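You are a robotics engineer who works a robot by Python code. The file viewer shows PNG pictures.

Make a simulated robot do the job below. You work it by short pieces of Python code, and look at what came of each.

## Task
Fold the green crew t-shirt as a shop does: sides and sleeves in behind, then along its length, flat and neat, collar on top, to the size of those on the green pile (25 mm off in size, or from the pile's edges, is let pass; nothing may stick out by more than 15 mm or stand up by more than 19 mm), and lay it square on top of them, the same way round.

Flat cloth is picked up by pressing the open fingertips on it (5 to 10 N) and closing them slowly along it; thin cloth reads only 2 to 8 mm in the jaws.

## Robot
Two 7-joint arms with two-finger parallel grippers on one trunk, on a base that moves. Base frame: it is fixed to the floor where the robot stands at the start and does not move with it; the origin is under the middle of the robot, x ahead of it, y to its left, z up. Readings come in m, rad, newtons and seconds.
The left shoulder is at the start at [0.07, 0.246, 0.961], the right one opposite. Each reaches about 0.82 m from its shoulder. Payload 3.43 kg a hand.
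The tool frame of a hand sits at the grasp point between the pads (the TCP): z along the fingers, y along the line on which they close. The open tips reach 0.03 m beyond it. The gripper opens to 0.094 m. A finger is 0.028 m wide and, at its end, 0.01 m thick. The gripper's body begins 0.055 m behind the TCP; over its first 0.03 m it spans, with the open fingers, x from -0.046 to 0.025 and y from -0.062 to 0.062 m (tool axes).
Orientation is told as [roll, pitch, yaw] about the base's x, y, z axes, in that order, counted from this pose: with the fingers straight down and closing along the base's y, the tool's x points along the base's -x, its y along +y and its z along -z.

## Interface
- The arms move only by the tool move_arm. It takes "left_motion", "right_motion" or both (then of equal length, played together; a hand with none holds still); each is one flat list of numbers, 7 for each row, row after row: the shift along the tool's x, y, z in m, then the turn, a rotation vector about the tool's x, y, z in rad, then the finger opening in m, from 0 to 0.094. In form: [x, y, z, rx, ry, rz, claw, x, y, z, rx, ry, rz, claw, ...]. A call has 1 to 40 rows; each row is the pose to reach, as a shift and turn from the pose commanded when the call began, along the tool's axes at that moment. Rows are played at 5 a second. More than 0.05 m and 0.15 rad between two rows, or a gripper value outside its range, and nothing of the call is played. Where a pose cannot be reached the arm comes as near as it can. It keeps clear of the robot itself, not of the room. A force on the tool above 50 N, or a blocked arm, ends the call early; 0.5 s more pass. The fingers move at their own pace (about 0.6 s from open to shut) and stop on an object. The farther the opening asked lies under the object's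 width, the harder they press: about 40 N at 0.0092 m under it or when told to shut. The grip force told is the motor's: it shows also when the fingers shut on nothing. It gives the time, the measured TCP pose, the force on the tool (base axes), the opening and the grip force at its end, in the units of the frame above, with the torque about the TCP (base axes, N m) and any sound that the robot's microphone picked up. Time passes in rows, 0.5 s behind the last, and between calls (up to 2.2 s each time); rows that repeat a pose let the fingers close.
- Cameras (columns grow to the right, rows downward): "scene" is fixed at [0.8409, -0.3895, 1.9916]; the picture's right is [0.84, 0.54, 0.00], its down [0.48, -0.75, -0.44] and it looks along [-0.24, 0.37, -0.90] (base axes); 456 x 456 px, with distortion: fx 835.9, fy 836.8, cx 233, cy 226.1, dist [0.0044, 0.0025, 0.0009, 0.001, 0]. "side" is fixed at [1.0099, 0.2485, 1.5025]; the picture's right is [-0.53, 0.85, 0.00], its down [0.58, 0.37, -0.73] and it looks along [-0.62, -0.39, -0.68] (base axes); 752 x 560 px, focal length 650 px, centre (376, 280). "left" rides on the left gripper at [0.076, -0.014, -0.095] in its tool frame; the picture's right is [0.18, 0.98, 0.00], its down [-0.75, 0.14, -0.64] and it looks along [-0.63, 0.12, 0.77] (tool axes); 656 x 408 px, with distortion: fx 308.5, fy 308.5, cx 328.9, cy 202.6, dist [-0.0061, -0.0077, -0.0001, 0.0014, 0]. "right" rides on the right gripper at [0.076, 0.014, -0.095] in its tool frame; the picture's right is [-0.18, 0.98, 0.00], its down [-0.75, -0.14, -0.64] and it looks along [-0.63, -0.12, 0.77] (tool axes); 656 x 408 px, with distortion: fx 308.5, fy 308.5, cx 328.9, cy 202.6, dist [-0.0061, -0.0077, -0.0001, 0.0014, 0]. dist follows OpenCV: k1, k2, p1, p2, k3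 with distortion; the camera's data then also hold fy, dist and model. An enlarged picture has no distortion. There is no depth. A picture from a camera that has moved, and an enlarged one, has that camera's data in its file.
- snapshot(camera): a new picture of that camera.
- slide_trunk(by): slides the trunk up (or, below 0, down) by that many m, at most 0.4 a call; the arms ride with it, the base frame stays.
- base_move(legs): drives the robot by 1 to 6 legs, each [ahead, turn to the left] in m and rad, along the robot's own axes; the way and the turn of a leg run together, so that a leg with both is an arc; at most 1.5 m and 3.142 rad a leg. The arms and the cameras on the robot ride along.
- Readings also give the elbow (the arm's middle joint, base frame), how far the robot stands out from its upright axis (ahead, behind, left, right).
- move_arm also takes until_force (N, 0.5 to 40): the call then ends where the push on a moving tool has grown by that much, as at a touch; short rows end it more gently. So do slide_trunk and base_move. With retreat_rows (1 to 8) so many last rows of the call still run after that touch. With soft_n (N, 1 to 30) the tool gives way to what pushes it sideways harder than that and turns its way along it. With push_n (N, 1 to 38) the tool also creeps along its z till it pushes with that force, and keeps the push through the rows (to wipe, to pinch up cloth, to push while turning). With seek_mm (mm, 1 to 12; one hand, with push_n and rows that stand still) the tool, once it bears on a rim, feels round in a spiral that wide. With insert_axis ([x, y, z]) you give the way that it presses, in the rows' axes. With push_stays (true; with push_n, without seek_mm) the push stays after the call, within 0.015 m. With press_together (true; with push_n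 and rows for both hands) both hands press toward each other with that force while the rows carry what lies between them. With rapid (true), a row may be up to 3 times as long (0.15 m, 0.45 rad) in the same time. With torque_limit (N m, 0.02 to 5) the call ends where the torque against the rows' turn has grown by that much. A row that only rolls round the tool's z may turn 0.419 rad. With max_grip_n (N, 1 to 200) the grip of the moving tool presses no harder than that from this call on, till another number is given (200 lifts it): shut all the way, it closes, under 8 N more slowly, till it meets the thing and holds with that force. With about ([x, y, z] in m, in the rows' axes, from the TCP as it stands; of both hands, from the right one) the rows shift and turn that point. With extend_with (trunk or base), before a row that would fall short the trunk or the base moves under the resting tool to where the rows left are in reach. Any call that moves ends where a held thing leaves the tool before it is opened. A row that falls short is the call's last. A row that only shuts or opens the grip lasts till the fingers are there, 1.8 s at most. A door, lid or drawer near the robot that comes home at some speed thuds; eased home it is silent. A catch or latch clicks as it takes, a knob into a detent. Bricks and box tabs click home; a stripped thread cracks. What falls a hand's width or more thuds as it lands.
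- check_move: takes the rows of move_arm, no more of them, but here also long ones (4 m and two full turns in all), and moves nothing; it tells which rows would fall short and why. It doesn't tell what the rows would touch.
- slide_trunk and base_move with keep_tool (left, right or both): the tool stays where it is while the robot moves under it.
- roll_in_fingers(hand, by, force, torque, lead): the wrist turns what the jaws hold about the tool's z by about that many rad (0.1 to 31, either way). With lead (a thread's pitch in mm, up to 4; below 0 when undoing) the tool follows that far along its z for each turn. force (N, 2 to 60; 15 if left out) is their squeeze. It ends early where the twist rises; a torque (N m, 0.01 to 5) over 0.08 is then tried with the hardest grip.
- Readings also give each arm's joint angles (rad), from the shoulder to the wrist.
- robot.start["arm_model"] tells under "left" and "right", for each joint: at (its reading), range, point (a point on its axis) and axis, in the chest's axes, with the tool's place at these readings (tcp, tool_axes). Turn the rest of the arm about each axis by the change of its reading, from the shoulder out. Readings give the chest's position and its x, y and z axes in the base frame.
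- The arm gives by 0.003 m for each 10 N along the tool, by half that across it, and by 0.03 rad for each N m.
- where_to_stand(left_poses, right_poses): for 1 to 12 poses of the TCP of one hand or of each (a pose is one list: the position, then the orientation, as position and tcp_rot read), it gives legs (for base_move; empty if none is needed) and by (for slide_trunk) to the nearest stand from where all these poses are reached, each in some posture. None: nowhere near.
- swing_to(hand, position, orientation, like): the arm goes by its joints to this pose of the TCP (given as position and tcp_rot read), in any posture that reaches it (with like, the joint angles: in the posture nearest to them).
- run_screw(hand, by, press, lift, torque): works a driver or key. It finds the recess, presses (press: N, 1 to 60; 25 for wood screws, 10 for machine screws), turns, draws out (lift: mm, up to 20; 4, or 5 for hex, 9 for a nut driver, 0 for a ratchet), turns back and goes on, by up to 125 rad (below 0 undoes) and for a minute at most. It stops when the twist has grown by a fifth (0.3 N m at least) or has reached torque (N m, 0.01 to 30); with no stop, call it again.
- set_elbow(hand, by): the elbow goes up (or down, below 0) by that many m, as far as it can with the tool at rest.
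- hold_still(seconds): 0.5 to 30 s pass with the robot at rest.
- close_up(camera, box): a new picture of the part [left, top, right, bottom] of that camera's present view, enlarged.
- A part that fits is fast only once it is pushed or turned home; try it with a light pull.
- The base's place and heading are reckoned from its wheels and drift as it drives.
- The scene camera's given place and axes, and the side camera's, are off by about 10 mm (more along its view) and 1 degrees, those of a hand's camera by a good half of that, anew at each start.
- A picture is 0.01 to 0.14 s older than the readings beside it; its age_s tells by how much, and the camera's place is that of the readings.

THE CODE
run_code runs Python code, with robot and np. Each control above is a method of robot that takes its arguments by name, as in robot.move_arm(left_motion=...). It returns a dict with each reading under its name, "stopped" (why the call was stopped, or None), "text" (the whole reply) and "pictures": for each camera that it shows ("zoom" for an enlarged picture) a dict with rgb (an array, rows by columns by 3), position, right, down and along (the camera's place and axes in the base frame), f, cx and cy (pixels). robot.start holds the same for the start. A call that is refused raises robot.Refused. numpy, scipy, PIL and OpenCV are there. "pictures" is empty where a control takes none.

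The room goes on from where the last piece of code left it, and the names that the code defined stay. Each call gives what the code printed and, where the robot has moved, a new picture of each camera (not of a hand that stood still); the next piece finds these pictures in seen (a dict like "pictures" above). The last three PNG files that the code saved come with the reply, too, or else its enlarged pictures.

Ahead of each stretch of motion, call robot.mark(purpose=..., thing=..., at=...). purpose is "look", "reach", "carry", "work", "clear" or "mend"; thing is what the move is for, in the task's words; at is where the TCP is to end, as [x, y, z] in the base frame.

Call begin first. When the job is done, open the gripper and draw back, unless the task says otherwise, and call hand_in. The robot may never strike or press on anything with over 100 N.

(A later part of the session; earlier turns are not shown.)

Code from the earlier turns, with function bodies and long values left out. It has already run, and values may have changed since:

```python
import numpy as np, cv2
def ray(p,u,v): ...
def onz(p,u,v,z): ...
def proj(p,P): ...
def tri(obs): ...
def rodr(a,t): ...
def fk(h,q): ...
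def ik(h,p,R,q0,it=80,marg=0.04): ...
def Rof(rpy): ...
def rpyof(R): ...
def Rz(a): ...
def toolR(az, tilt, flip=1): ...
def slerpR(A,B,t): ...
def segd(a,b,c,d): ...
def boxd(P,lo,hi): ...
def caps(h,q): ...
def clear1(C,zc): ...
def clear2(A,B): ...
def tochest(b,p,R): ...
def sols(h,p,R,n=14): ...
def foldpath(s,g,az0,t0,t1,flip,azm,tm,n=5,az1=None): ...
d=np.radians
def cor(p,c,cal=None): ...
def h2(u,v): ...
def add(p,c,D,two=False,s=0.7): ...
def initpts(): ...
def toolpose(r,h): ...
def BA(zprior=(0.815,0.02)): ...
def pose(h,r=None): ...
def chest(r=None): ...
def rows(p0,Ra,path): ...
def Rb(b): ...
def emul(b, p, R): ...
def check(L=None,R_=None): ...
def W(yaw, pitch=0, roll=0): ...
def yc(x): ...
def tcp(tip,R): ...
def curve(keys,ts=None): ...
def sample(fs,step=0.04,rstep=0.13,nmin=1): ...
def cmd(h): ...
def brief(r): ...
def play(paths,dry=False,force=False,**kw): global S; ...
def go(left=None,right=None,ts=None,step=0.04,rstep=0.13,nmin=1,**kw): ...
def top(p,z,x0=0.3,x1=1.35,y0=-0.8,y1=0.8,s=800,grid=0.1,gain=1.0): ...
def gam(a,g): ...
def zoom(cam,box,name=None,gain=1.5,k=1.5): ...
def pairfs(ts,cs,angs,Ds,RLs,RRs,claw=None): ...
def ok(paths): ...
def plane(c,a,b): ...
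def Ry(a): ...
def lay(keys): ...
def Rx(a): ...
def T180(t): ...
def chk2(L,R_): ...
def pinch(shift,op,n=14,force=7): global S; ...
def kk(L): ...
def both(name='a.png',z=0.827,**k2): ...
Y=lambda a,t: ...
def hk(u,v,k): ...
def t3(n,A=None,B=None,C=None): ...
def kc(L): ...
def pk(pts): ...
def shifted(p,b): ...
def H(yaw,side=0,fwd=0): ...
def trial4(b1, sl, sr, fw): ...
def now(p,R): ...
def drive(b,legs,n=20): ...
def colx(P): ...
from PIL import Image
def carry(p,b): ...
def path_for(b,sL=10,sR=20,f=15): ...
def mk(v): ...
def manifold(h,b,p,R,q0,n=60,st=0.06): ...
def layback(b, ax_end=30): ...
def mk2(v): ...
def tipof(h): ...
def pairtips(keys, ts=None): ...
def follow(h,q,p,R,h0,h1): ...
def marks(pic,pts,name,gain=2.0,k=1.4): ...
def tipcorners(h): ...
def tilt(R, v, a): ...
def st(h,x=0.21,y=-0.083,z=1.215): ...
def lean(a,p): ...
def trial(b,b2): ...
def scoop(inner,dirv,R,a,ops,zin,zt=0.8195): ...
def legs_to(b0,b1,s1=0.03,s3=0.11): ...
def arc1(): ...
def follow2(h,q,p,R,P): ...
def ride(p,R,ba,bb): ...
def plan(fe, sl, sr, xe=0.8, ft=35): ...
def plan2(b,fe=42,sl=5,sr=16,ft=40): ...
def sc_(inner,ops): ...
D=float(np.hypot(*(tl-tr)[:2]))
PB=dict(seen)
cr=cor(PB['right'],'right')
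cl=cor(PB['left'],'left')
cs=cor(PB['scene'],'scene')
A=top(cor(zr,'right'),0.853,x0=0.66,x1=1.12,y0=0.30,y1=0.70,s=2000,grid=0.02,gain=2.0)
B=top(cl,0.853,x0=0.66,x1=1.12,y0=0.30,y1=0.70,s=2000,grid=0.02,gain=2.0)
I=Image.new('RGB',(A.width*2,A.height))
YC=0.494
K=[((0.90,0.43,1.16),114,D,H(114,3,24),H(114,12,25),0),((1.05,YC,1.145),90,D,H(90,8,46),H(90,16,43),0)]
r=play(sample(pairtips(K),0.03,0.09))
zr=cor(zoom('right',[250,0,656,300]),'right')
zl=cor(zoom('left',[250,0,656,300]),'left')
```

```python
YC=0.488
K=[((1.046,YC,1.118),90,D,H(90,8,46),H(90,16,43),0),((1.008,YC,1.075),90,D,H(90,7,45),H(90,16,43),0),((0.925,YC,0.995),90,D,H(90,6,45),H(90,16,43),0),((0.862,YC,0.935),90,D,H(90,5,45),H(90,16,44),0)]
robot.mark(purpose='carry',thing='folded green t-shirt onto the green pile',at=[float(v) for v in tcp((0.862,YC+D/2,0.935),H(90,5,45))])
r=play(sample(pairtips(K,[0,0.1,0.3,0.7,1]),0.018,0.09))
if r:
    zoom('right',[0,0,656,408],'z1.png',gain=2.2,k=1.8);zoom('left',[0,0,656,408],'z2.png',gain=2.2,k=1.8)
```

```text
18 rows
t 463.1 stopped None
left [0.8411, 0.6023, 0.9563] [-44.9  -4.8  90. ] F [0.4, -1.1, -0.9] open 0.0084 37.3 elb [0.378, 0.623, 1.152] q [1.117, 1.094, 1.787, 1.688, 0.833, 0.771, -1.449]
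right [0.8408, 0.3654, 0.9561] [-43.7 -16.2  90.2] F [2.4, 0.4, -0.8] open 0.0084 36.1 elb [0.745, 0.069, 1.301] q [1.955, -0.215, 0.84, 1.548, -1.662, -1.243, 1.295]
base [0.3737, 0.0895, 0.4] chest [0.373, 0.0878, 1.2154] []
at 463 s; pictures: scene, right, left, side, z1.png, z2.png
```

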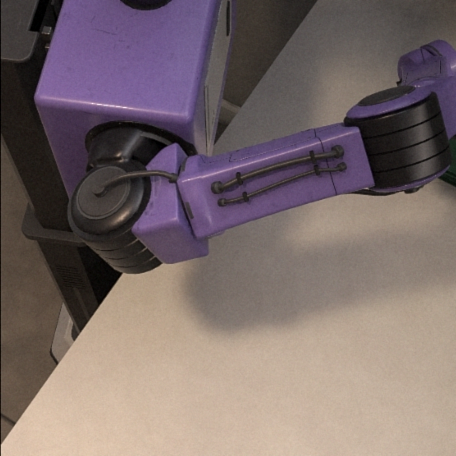

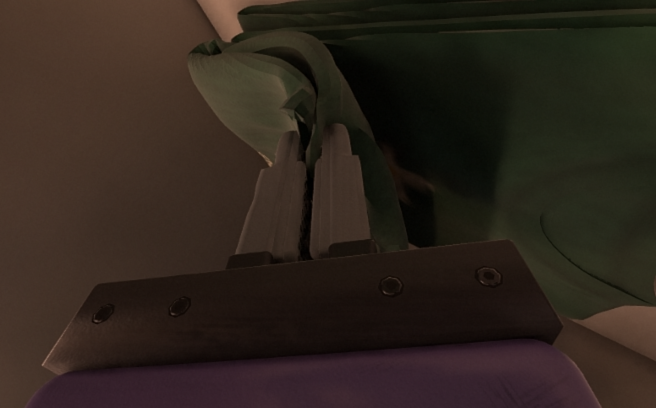

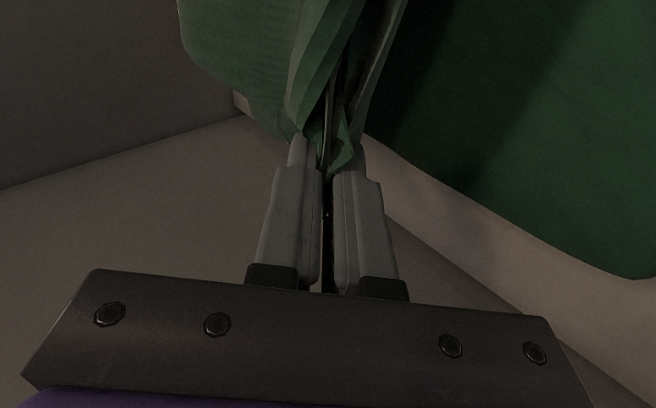

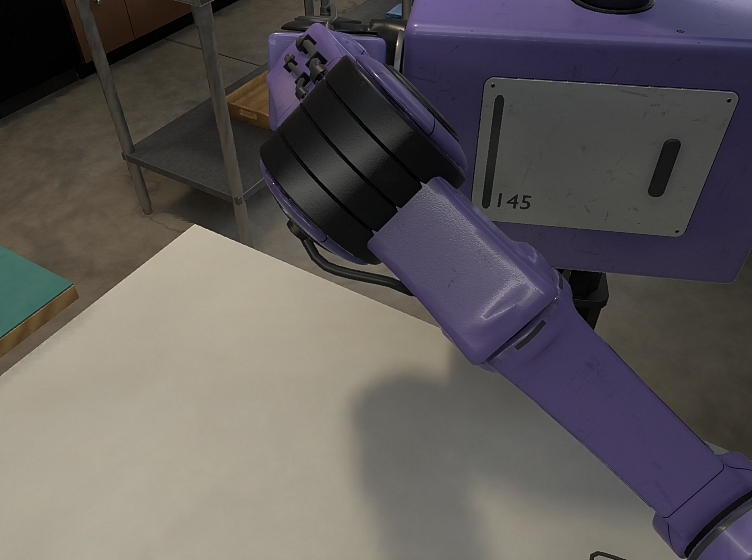

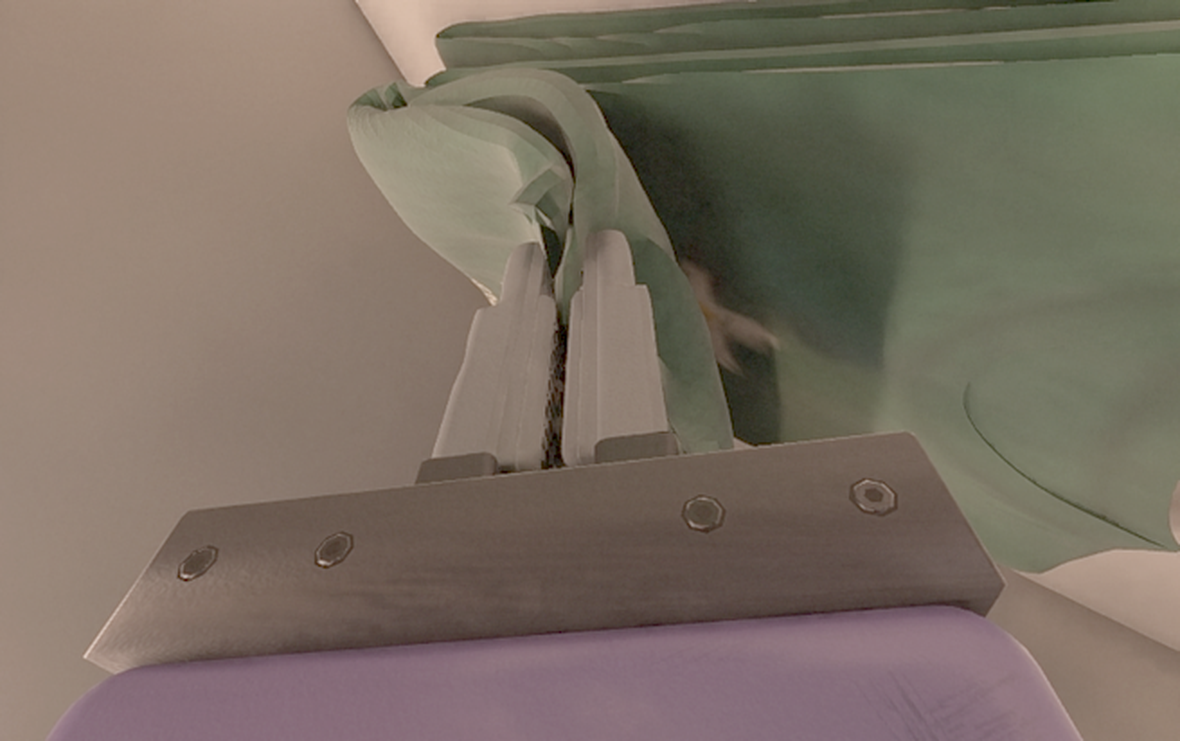

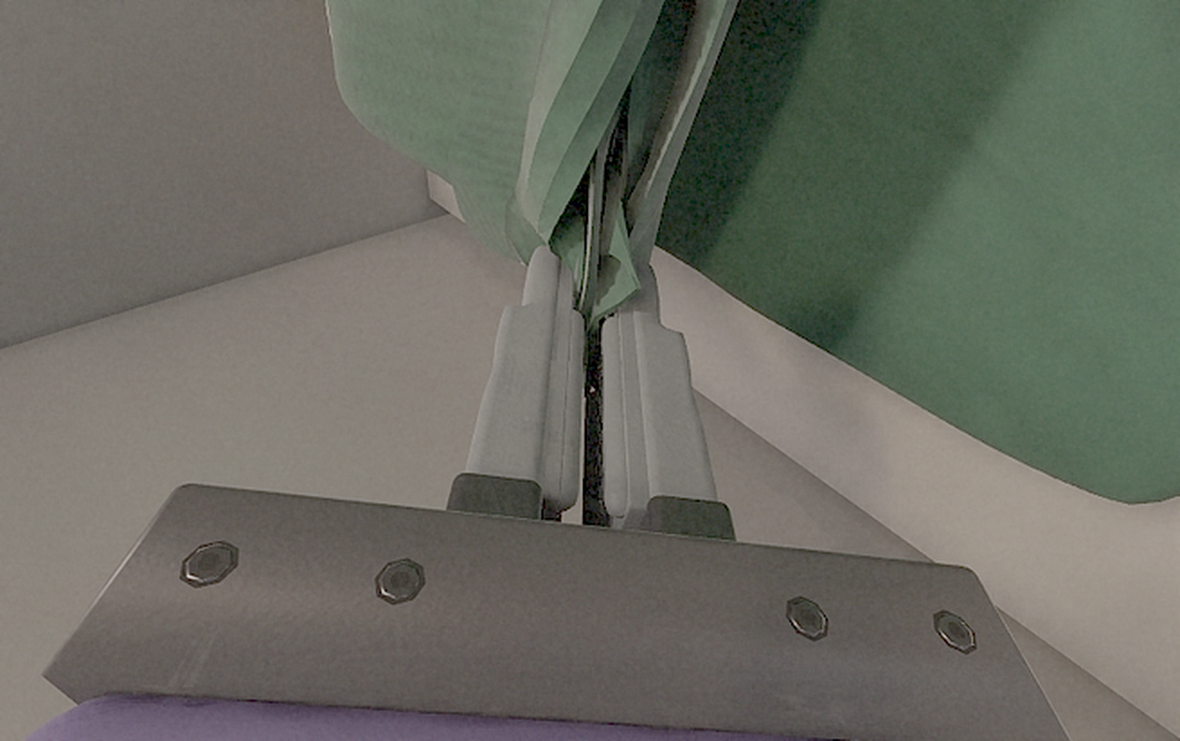

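```python
zr=cor(zoom('right',[160,0,400,150],'z1.png',gain=2.3,k=1.8),'right');k=1.8
print(zr['rgb'].shape)
pr=cor(seen['right'],'right')
def ony(p,u_,v_,y):
    o,dd=ray(p,u_,v_);return o+dd*(y-o[1])/dd[1]
for nm,px in[('nose',(349,112)),('nose2',(378,88)),('pile top corner',(428,82)),('pile low corner',(438,38)),('edge touch',(520,64)),('pile edge',(760,70)),('pile edge2',(1100,58))]:
    print(nm,[np.round(onz(pr,*hk(*px,1.8),z),3).tolist() for z in(0.825,0.85,0.865,0.88)])
```

```text
(412, 656, 3)
nose [[1.266, 0.421, 0.825], [1.189, 0.398, 0.85], [1.143, 0.385, 0.865], [1.097, 0.371, 0.88]]
nose2 [[1.179, 0.395, 0.825], [1.115, 0.377, 0.85], [1.077, 0.366, 0.865], [1.039, 0.355, 0.88]]
pile top corner [[1.103, 0.388, 0.825], [1.051, 0.371, 0.85], [1.02, 0.36, 0.865], [0.988, 0.35, 0.88]]
pile low corner [[1.064, 0.362, 0.825], [1.018, 0.348, 0.85], [0.99, 0.34, 0.865], [0.962, 0.332, 0.88]]
edge touch [[1.003, 0.376, 0.825], [0.966, 0.36, 0.85], [0.944, 0.351, 0.865], [0.921, 0.341, 0.88]]
pile edge [[0.871, 0.376, 0.825], [0.854, 0.36, 0.85], [0.844, 0.351, 0.865], [0.833, 0.342, 0.88]]
pile edge2 [[0.778, 0.37, 0.825], [0.775, 0.355, 0.85], [0.774, 0.347, 0.865], [0.772, 0.338, 0.88]]
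at 463 s; pictures: z1.png
```

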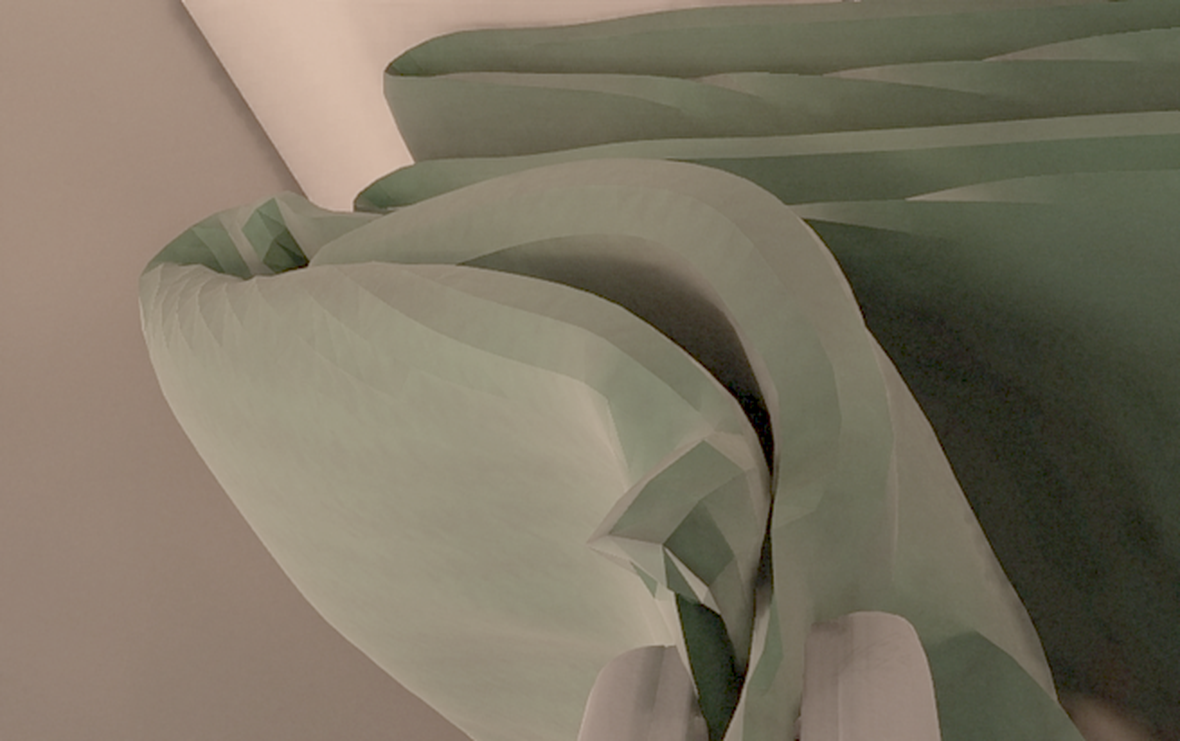

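```python
RLe=H(90,4,45);RRe=H(90,14,44)
yl,yr=YC+D/2+0.001,YC-D/2-0.001
robot.mark(purpose='carry',thing='folded green t-shirt onto the green pile',at=[float(v) for v in tcp((0.802,yl,0.872),RLe)])
r=go(left=kk([((0.825,yl,0.902),RLe),((0.803,yl,0.873),RLe)]),right=kk([((0.83,yr,0.902),H(90,15,44)),((0.812,yr,0.874),RRe)]),step=0.014)
if r:
    zoom('right',[0,0,656,408],'z1.png',gain=2.2,k=1.8);zoom('left',[0,0,656,408],'z2.png',gain=2.2,k=1.8)
```

```text
8 rows
t 465.3 stopped None
left [0.7836, 0.6035, 0.8976] [-45.9  -3.9  90. ] F [4.0, -0.3, 5.4] open 0.0087 38.6 elb [0.334, 0.624, 1.147] q [0.951, 1.225, 1.765, 1.785, 0.742, 0.557, -1.278]
right [0.7915, 0.3647, 0.8969] [-44.5 -14.2  90.2] F [2.8, -0.3, 3.1] open 0.0087 37.0 elb [0.751, 0.082, 1.233] q [1.702, -0.243, 0.906, 1.508, -1.763, -1.485, 1.417]
base [0.3737, 0.0895, 0.4] chest [0.3727, 0.0871, 1.2153] []
at 466 s; pictures: scene, right, left, side, z1.png, z2.png
```

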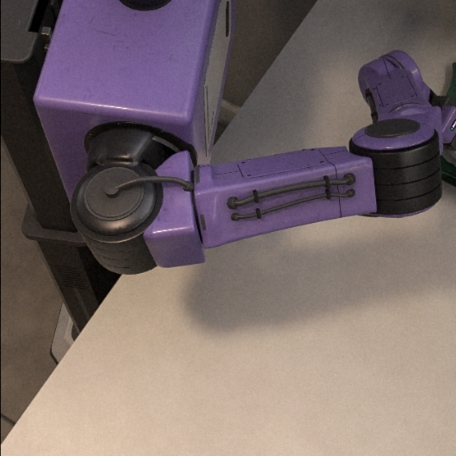

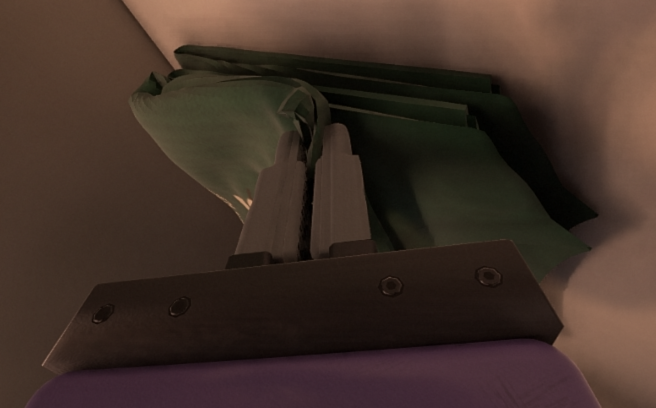

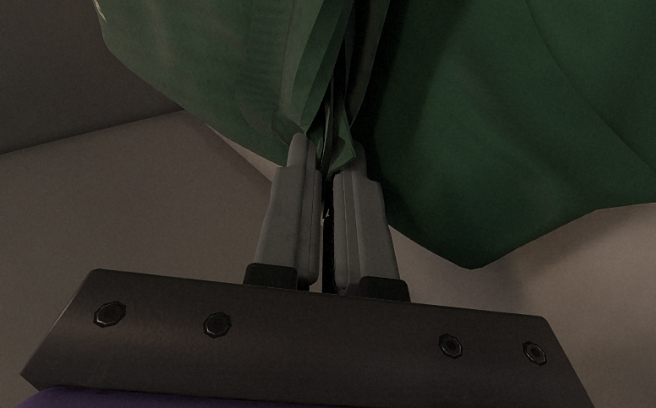

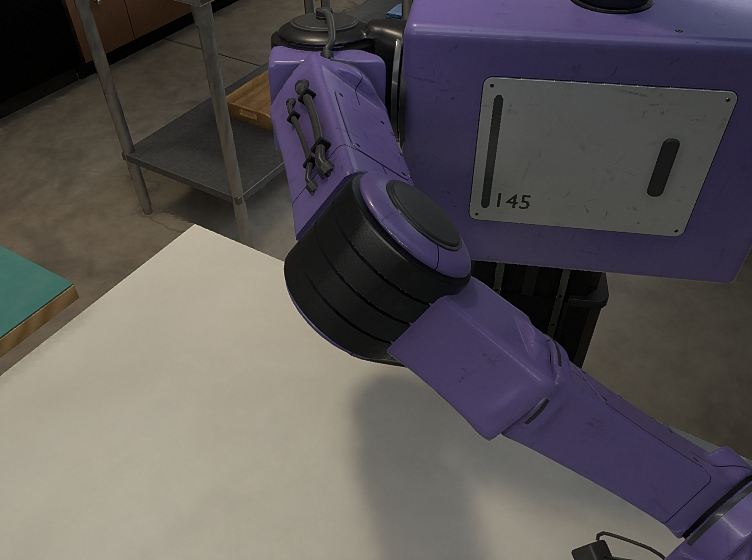

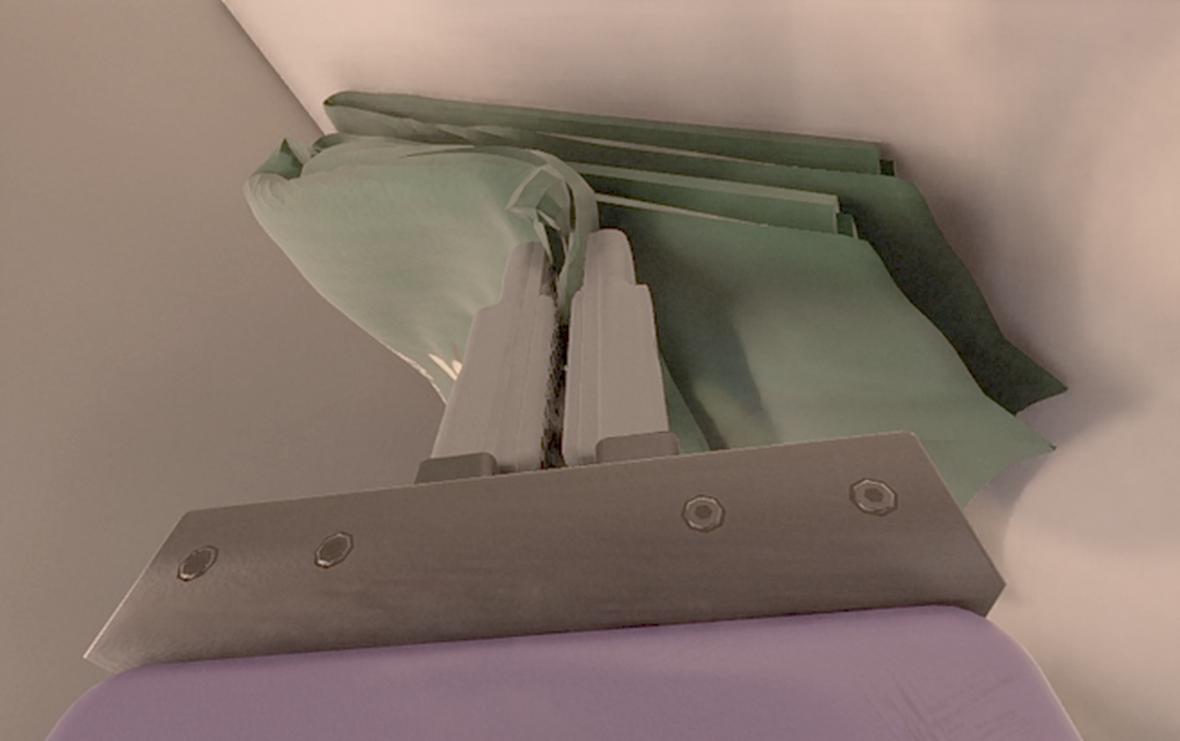

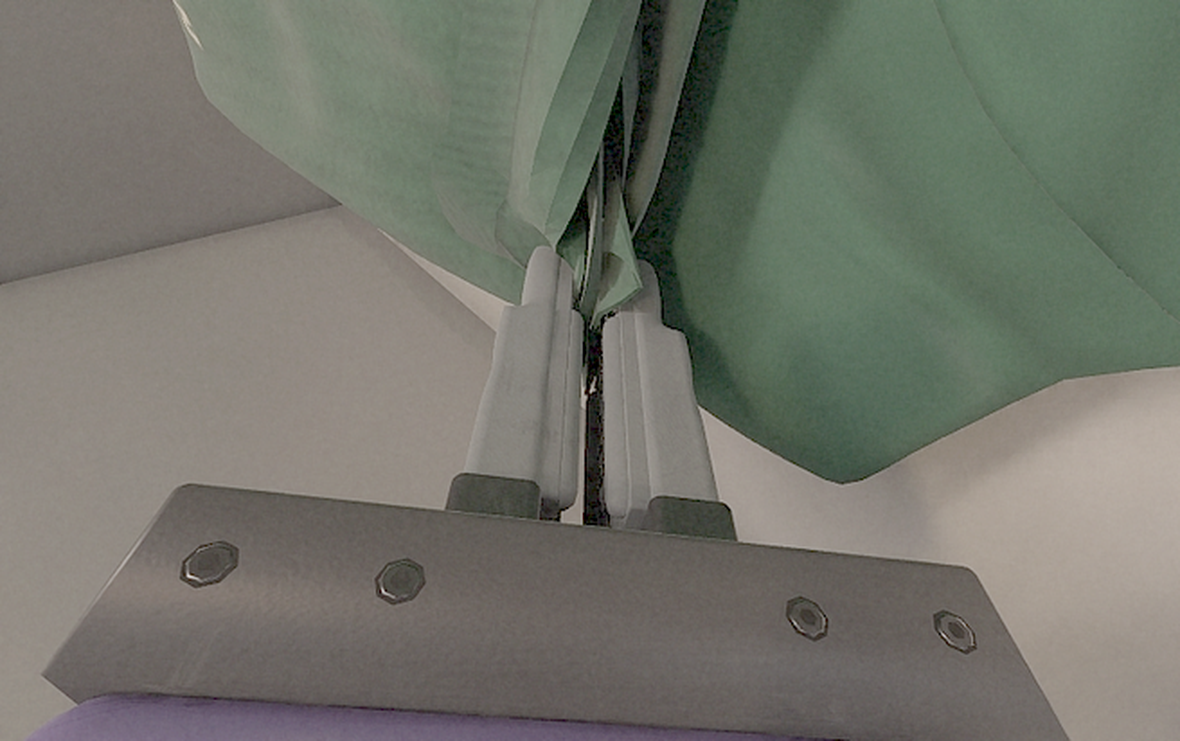

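```python
def st_(y,side,seq,dx=0):
    out=[]
    for xu,zu,o,f in seq:
        R=H(90,side,f);c=np.array([xu+dx-o/2*np.cos(d(f)),y,zu-o/2*np.sin(d(f))]);out.append((tcp(c,R),R,o))
    return out
seq=[(0.810,0.886,0.016,42),(0.811,0.890,0.024,35),(0.811,0.889,0.032,27),(0.810,0.887,0.04,19),(0.807,0.885,0.046,11),(0.801,0.883,0.05,4),(0.791,0.881,0.05,0),(0.779,0.879,0.05,0),(0.767,0.877,0.05,0),(0.755,0.875,0.05,0),(0.743,0.873,0.05,0),(0.731,0.872,0.05,0),(0.719,0.872,0.05,0),(0.707,0.874,0.05,0),(0.698,0.885,0.05,2),(0.695,0.905,0.05,6),(0.70,0.93,0.05,10)]
pa={'left':st_(yl-0.002,3,seq),'right':st_(yr+0.002,12,[(a,b+0.002,c,e) for a,b,c,e in seq],dx=0.006)}
print(ok(pa))
robot.mark(purpose='work',thing='shoulders of the folded green t-shirt',at=[float(v) for v in pa['left'][-1][0]])
r=play(pa,max_grip_n=200)
if r:
    zoom('right',[0,0,656,408],'z1.png',gain=2.2,k=1.8);zoom('left',[0,0,656,408],'z2.png',gain=2.2,k=1.8)
```

```text
(True, 'every row is in reach')
17 rows
t 470.8 stopped None
left [0.6705, 0.6014, 0.9557] [-10.   -3.1  90.2] F [-0.6, -1.4, -0.5] open 0.0499 0.0 elb [0.308, 0.63, 1.197] q [1.365, 1.374, 1.588, 1.979, 0.93, 1.496, -1.775]
right [0.6758, 0.3664, 0.9566] [ -9.9 -11.9  90.1] F [0.5, -0.7, -1.2] open 0.0496 0.1 elb [0.774, 0.044, 1.265] q [1.784, -0.073, 1.206, 1.698, -1.318, -1.293, 1.028]
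base [0.3737, 0.0895, 0.4] chest [0.3729, 0.0882, 1.2142] []
at 471 s; pictures: scene, right, left, side, z1.png, z2.png
```

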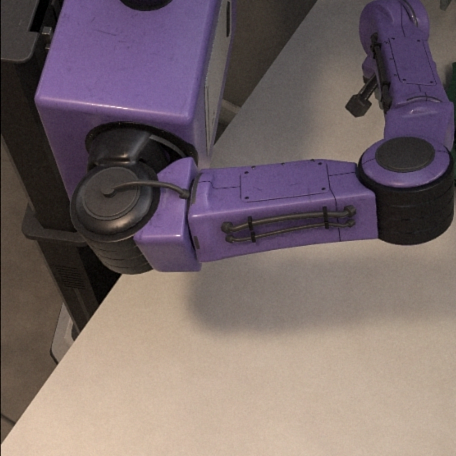

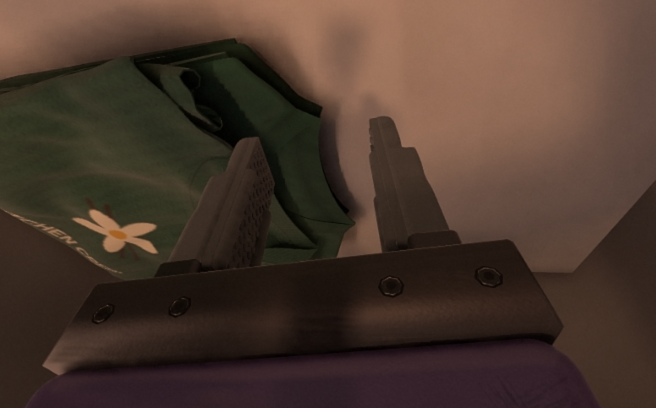

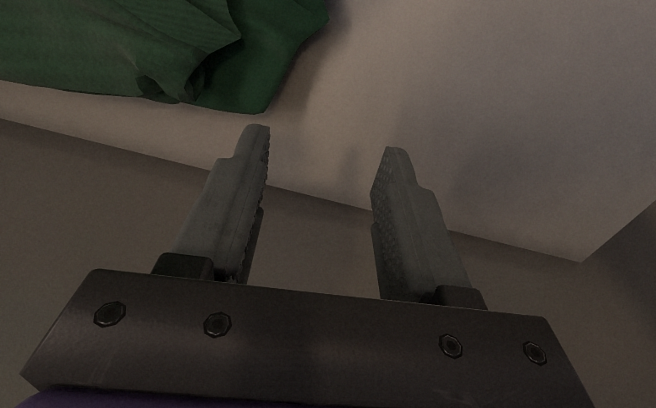

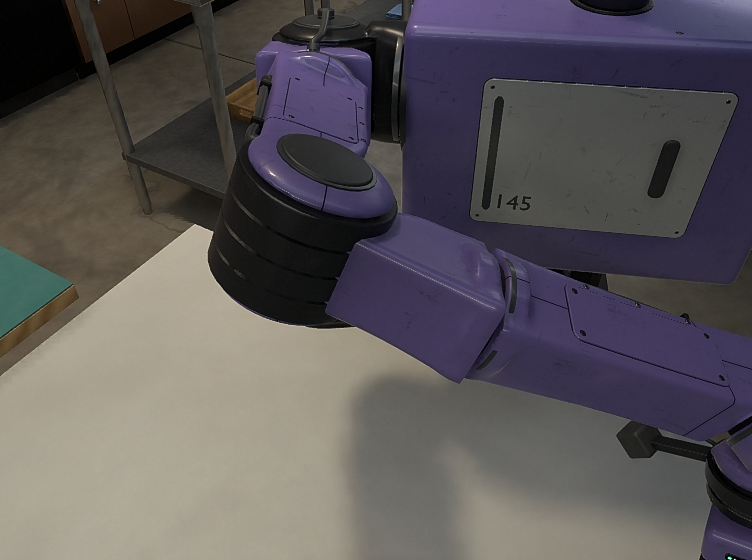

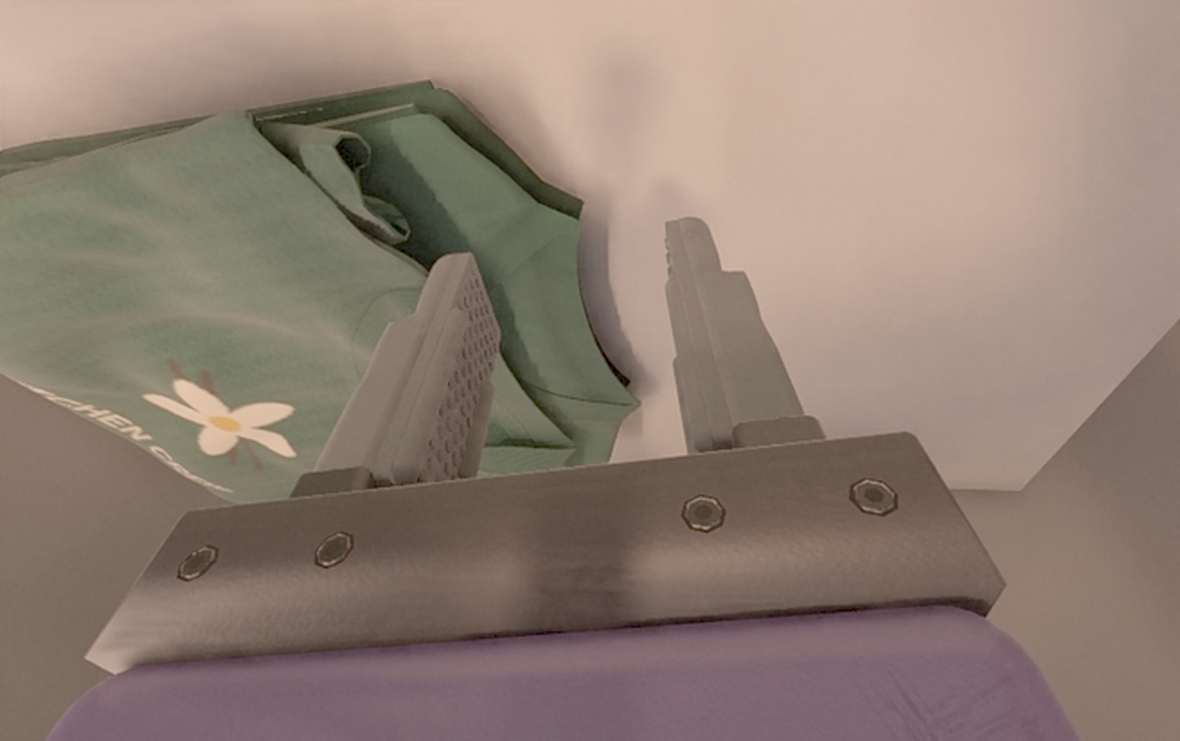

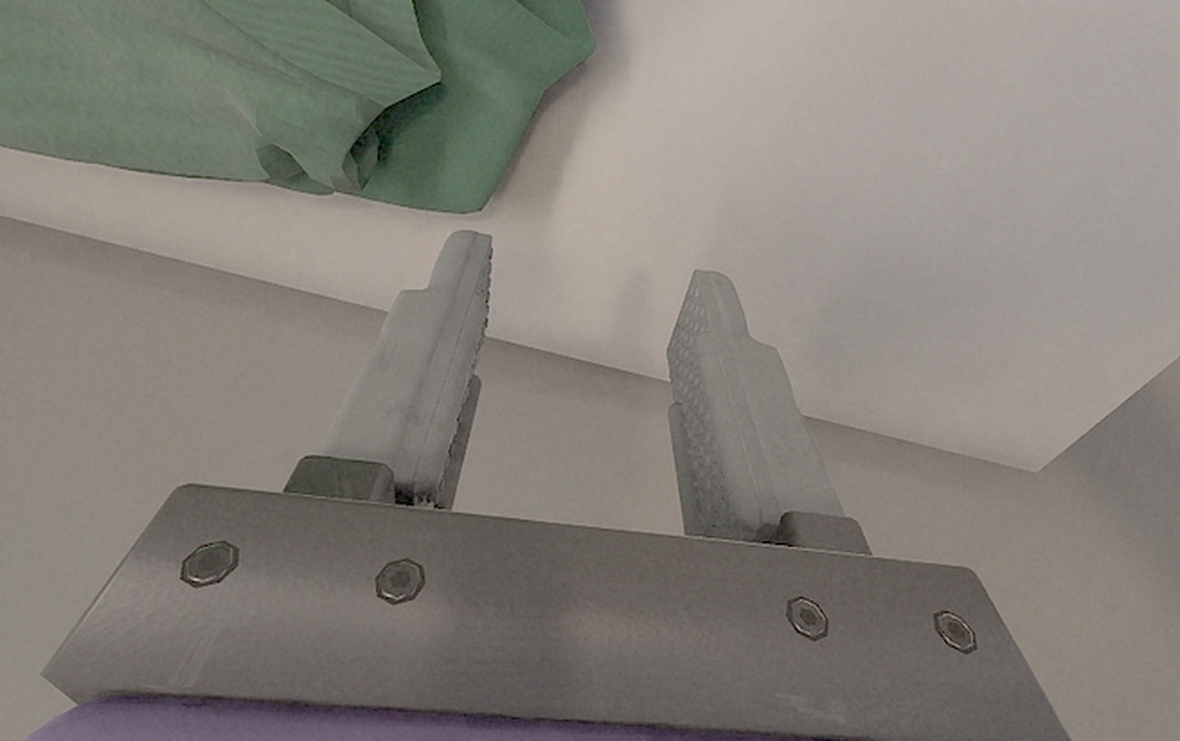

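```python
PC=dict(seen)
zr=cor(zoom('right',[0,0,380,300],'z1.png',gain=2.2,k=2),'right');zl=cor(zoom('left',[0,0,350,150],'z2.png',gain=2.2,k=2),'left')
A=top(zr,0.875,x0=0.66,x1=1.10,y0=0.32,y1=0.68,s=2000,grid=0.02,gain=2.0)
B=top(zl,0.875,x0=0.66,x1=1.10,y0=0.32,y1=0.68,s=2000,grid=0.02,gain=2.0)
I=Image.new('RGB',(A.width*2,A.height));I.paste(A,(0,0));I.paste(B,(A.width,0));I.save('a.png')
pr=cor(PC['right'],'right');pl=cor(PC['left'],'left')
print('left neck tip',tri([(pr,*hk(574,447,1.8)),(pl,*hk(441,78,1.8))]))
print('pile left neck tip',tri([(pr,*hk(640,404,1.8)),(pl,*hk(594,50,1.8))]))
```

```text
left neck tip (array([0.74022111, 0.57616384, 0.86234385]), [0.0012, 0.0012])
pile left neck tip (array([0.69696353, 0.56427281, 0.83702758]), [0.0015, 0.0015])
at 471 s; pictures: z1.png, z2.png, a.png
```

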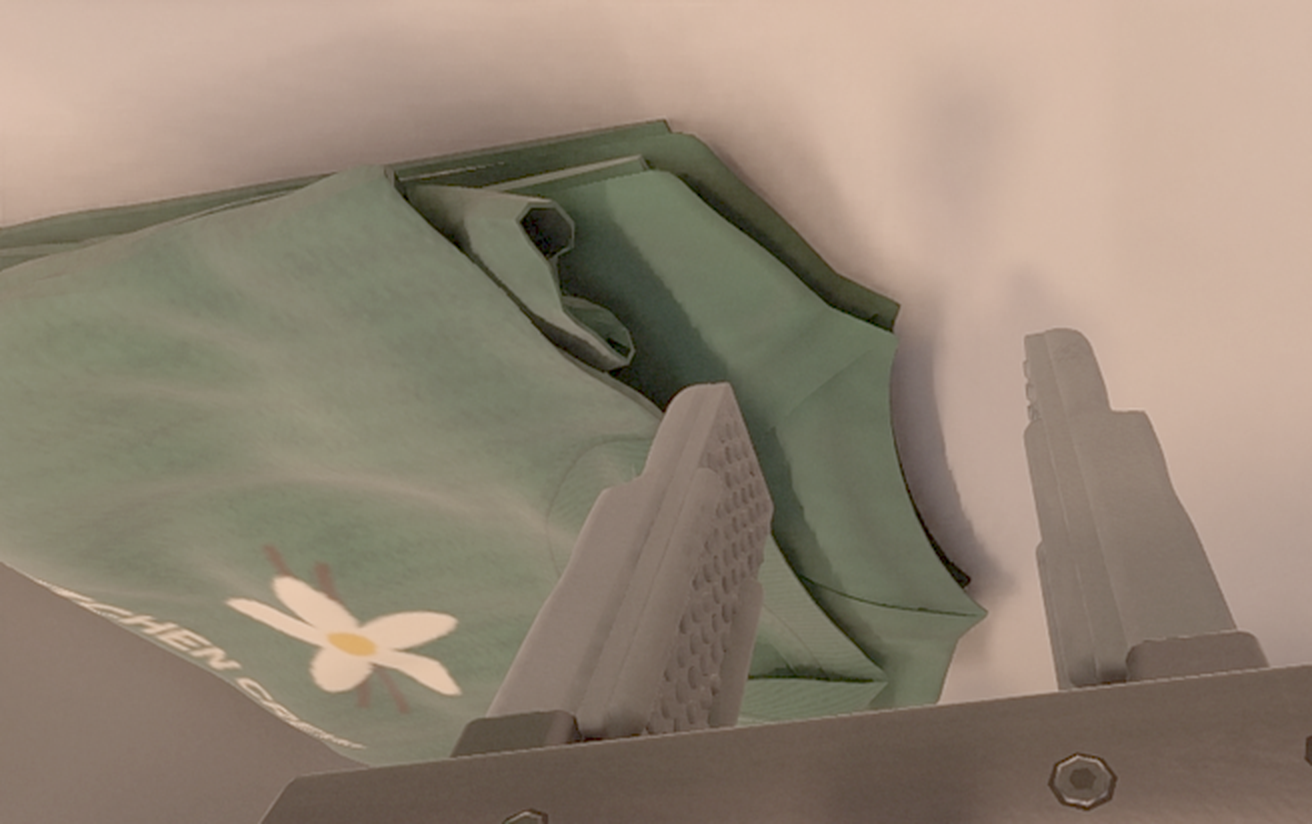

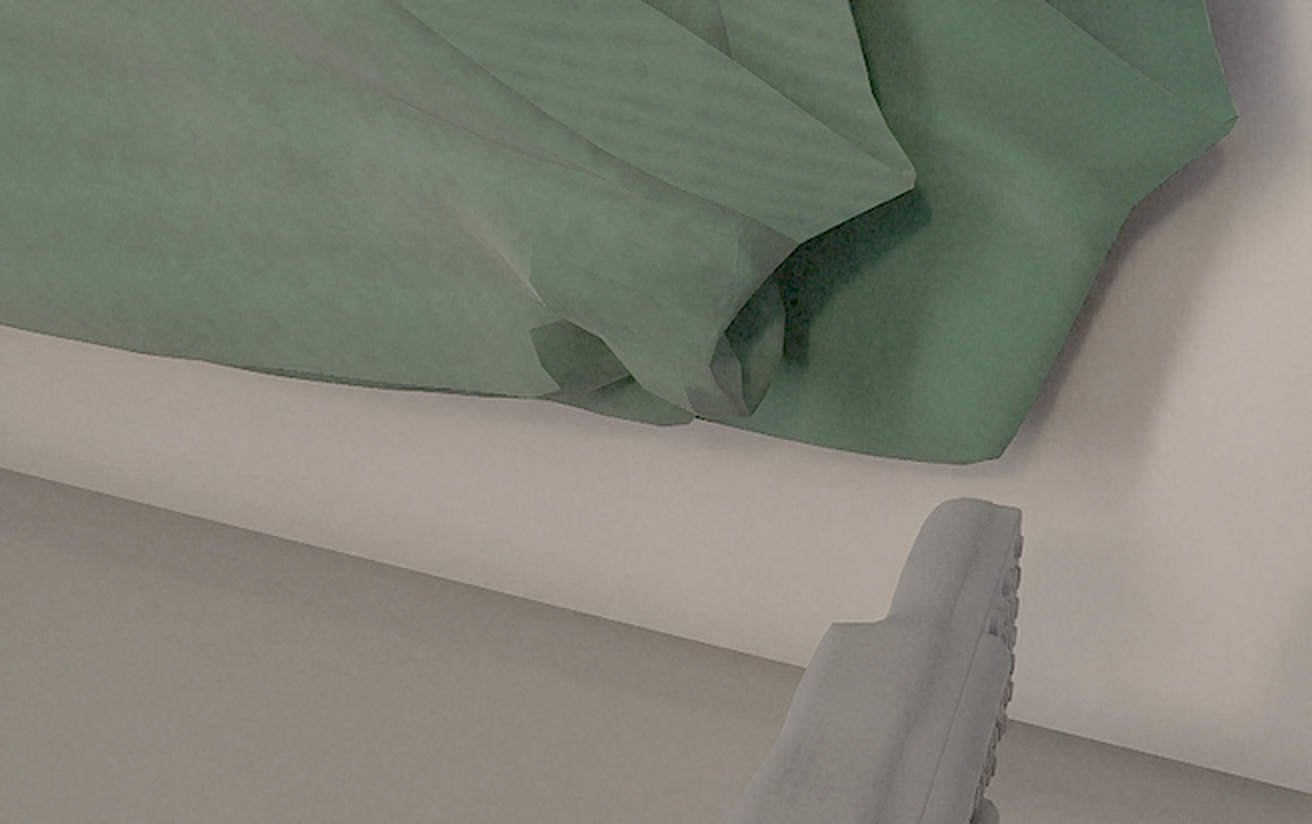

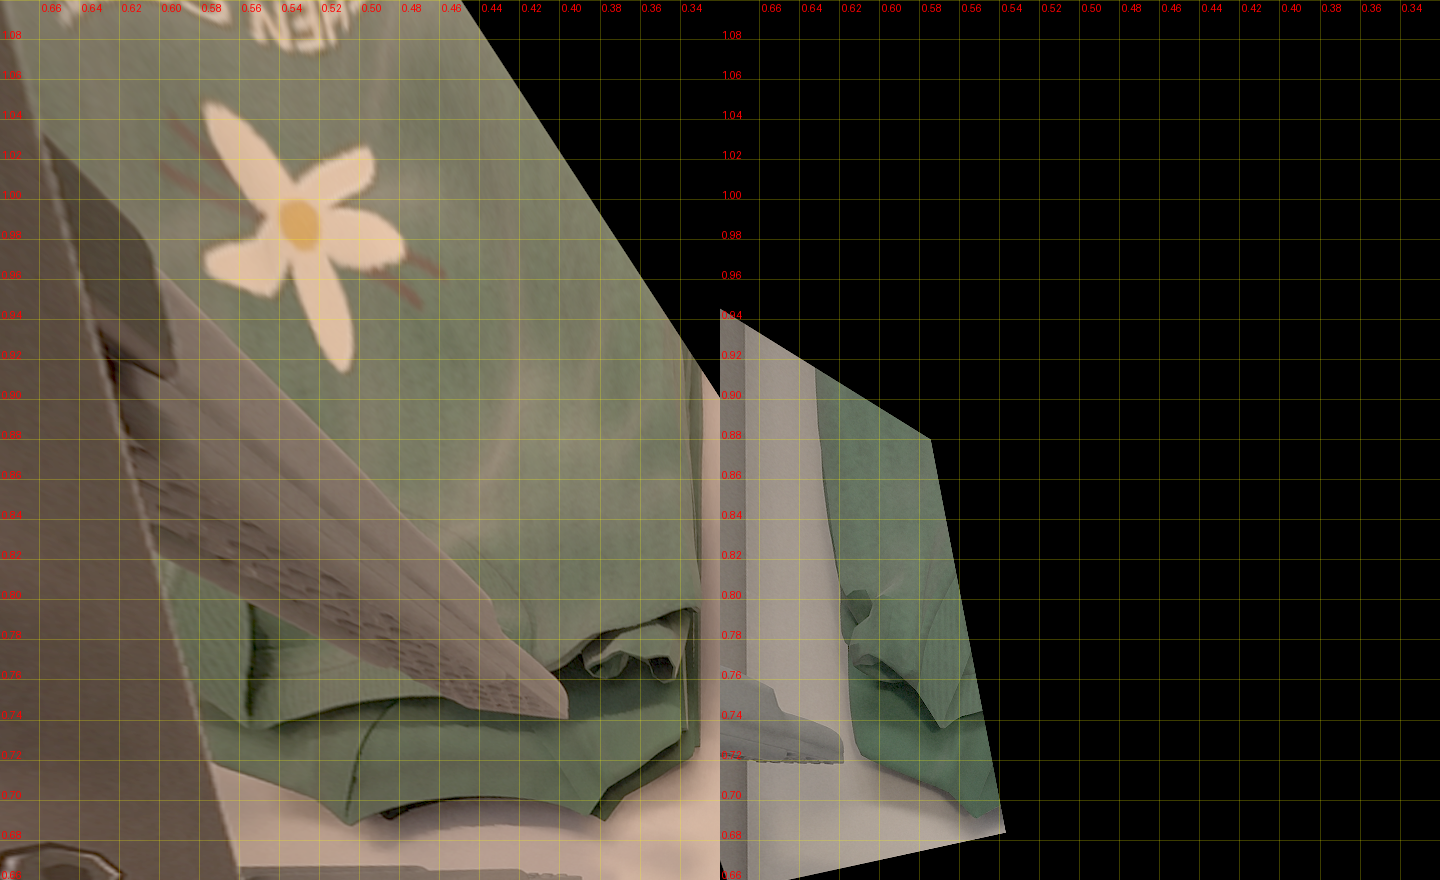

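```python
Rv=H(90,4,5)
robot.mark(purpose='look',thing='folded green t-shirt on the pile',at=[float(v) for v in tcp((0.86,0.345,1.16),Rv)])
r=go(right=kc([((0.75,0.36,1.05),H(90,8,8),0.094),((0.86,0.345,1.16),Rv,0.094)]),step=0.04)
if r:
    V1=cor(zoom('right',[130,0,530,270],'z1.png',gain=2.0,k=2),'right')
    top(V1,0.88,x0=0.66,x1=1.12,y0=0.30,y1=0.68,s=2400,grid=0.02,gain=2.0).save('a.png')
```

```text
9 rows
t 473.0 stopped None
left [0.6704, 0.6015, 0.9556] [-9.9 -3.2 90.2] F [-0.3, -1.4, -0.7] open 0.0499 0.0 elb [0.309, 0.63, 1.198] q [1.361, 1.372, 1.587, 1.976, 0.93, 1.492, -1.775]
right [0.8568, 0.3426, 1.1902] [-4.9 -4.  90. ] F [0.2, -0.7, -0.6] open 0.0937 0.0 elb [0.774, 0.003, 1.334] q [2.002, 0.065, 1.44, 1.119, -0.586, -1.937, 0.508]
base [0.3737, 0.0894, 0.4] chest [0.3728, 0.0879, 1.2155] []
at 473 s; pictures: scene, right, side, z1.png, a.png
```

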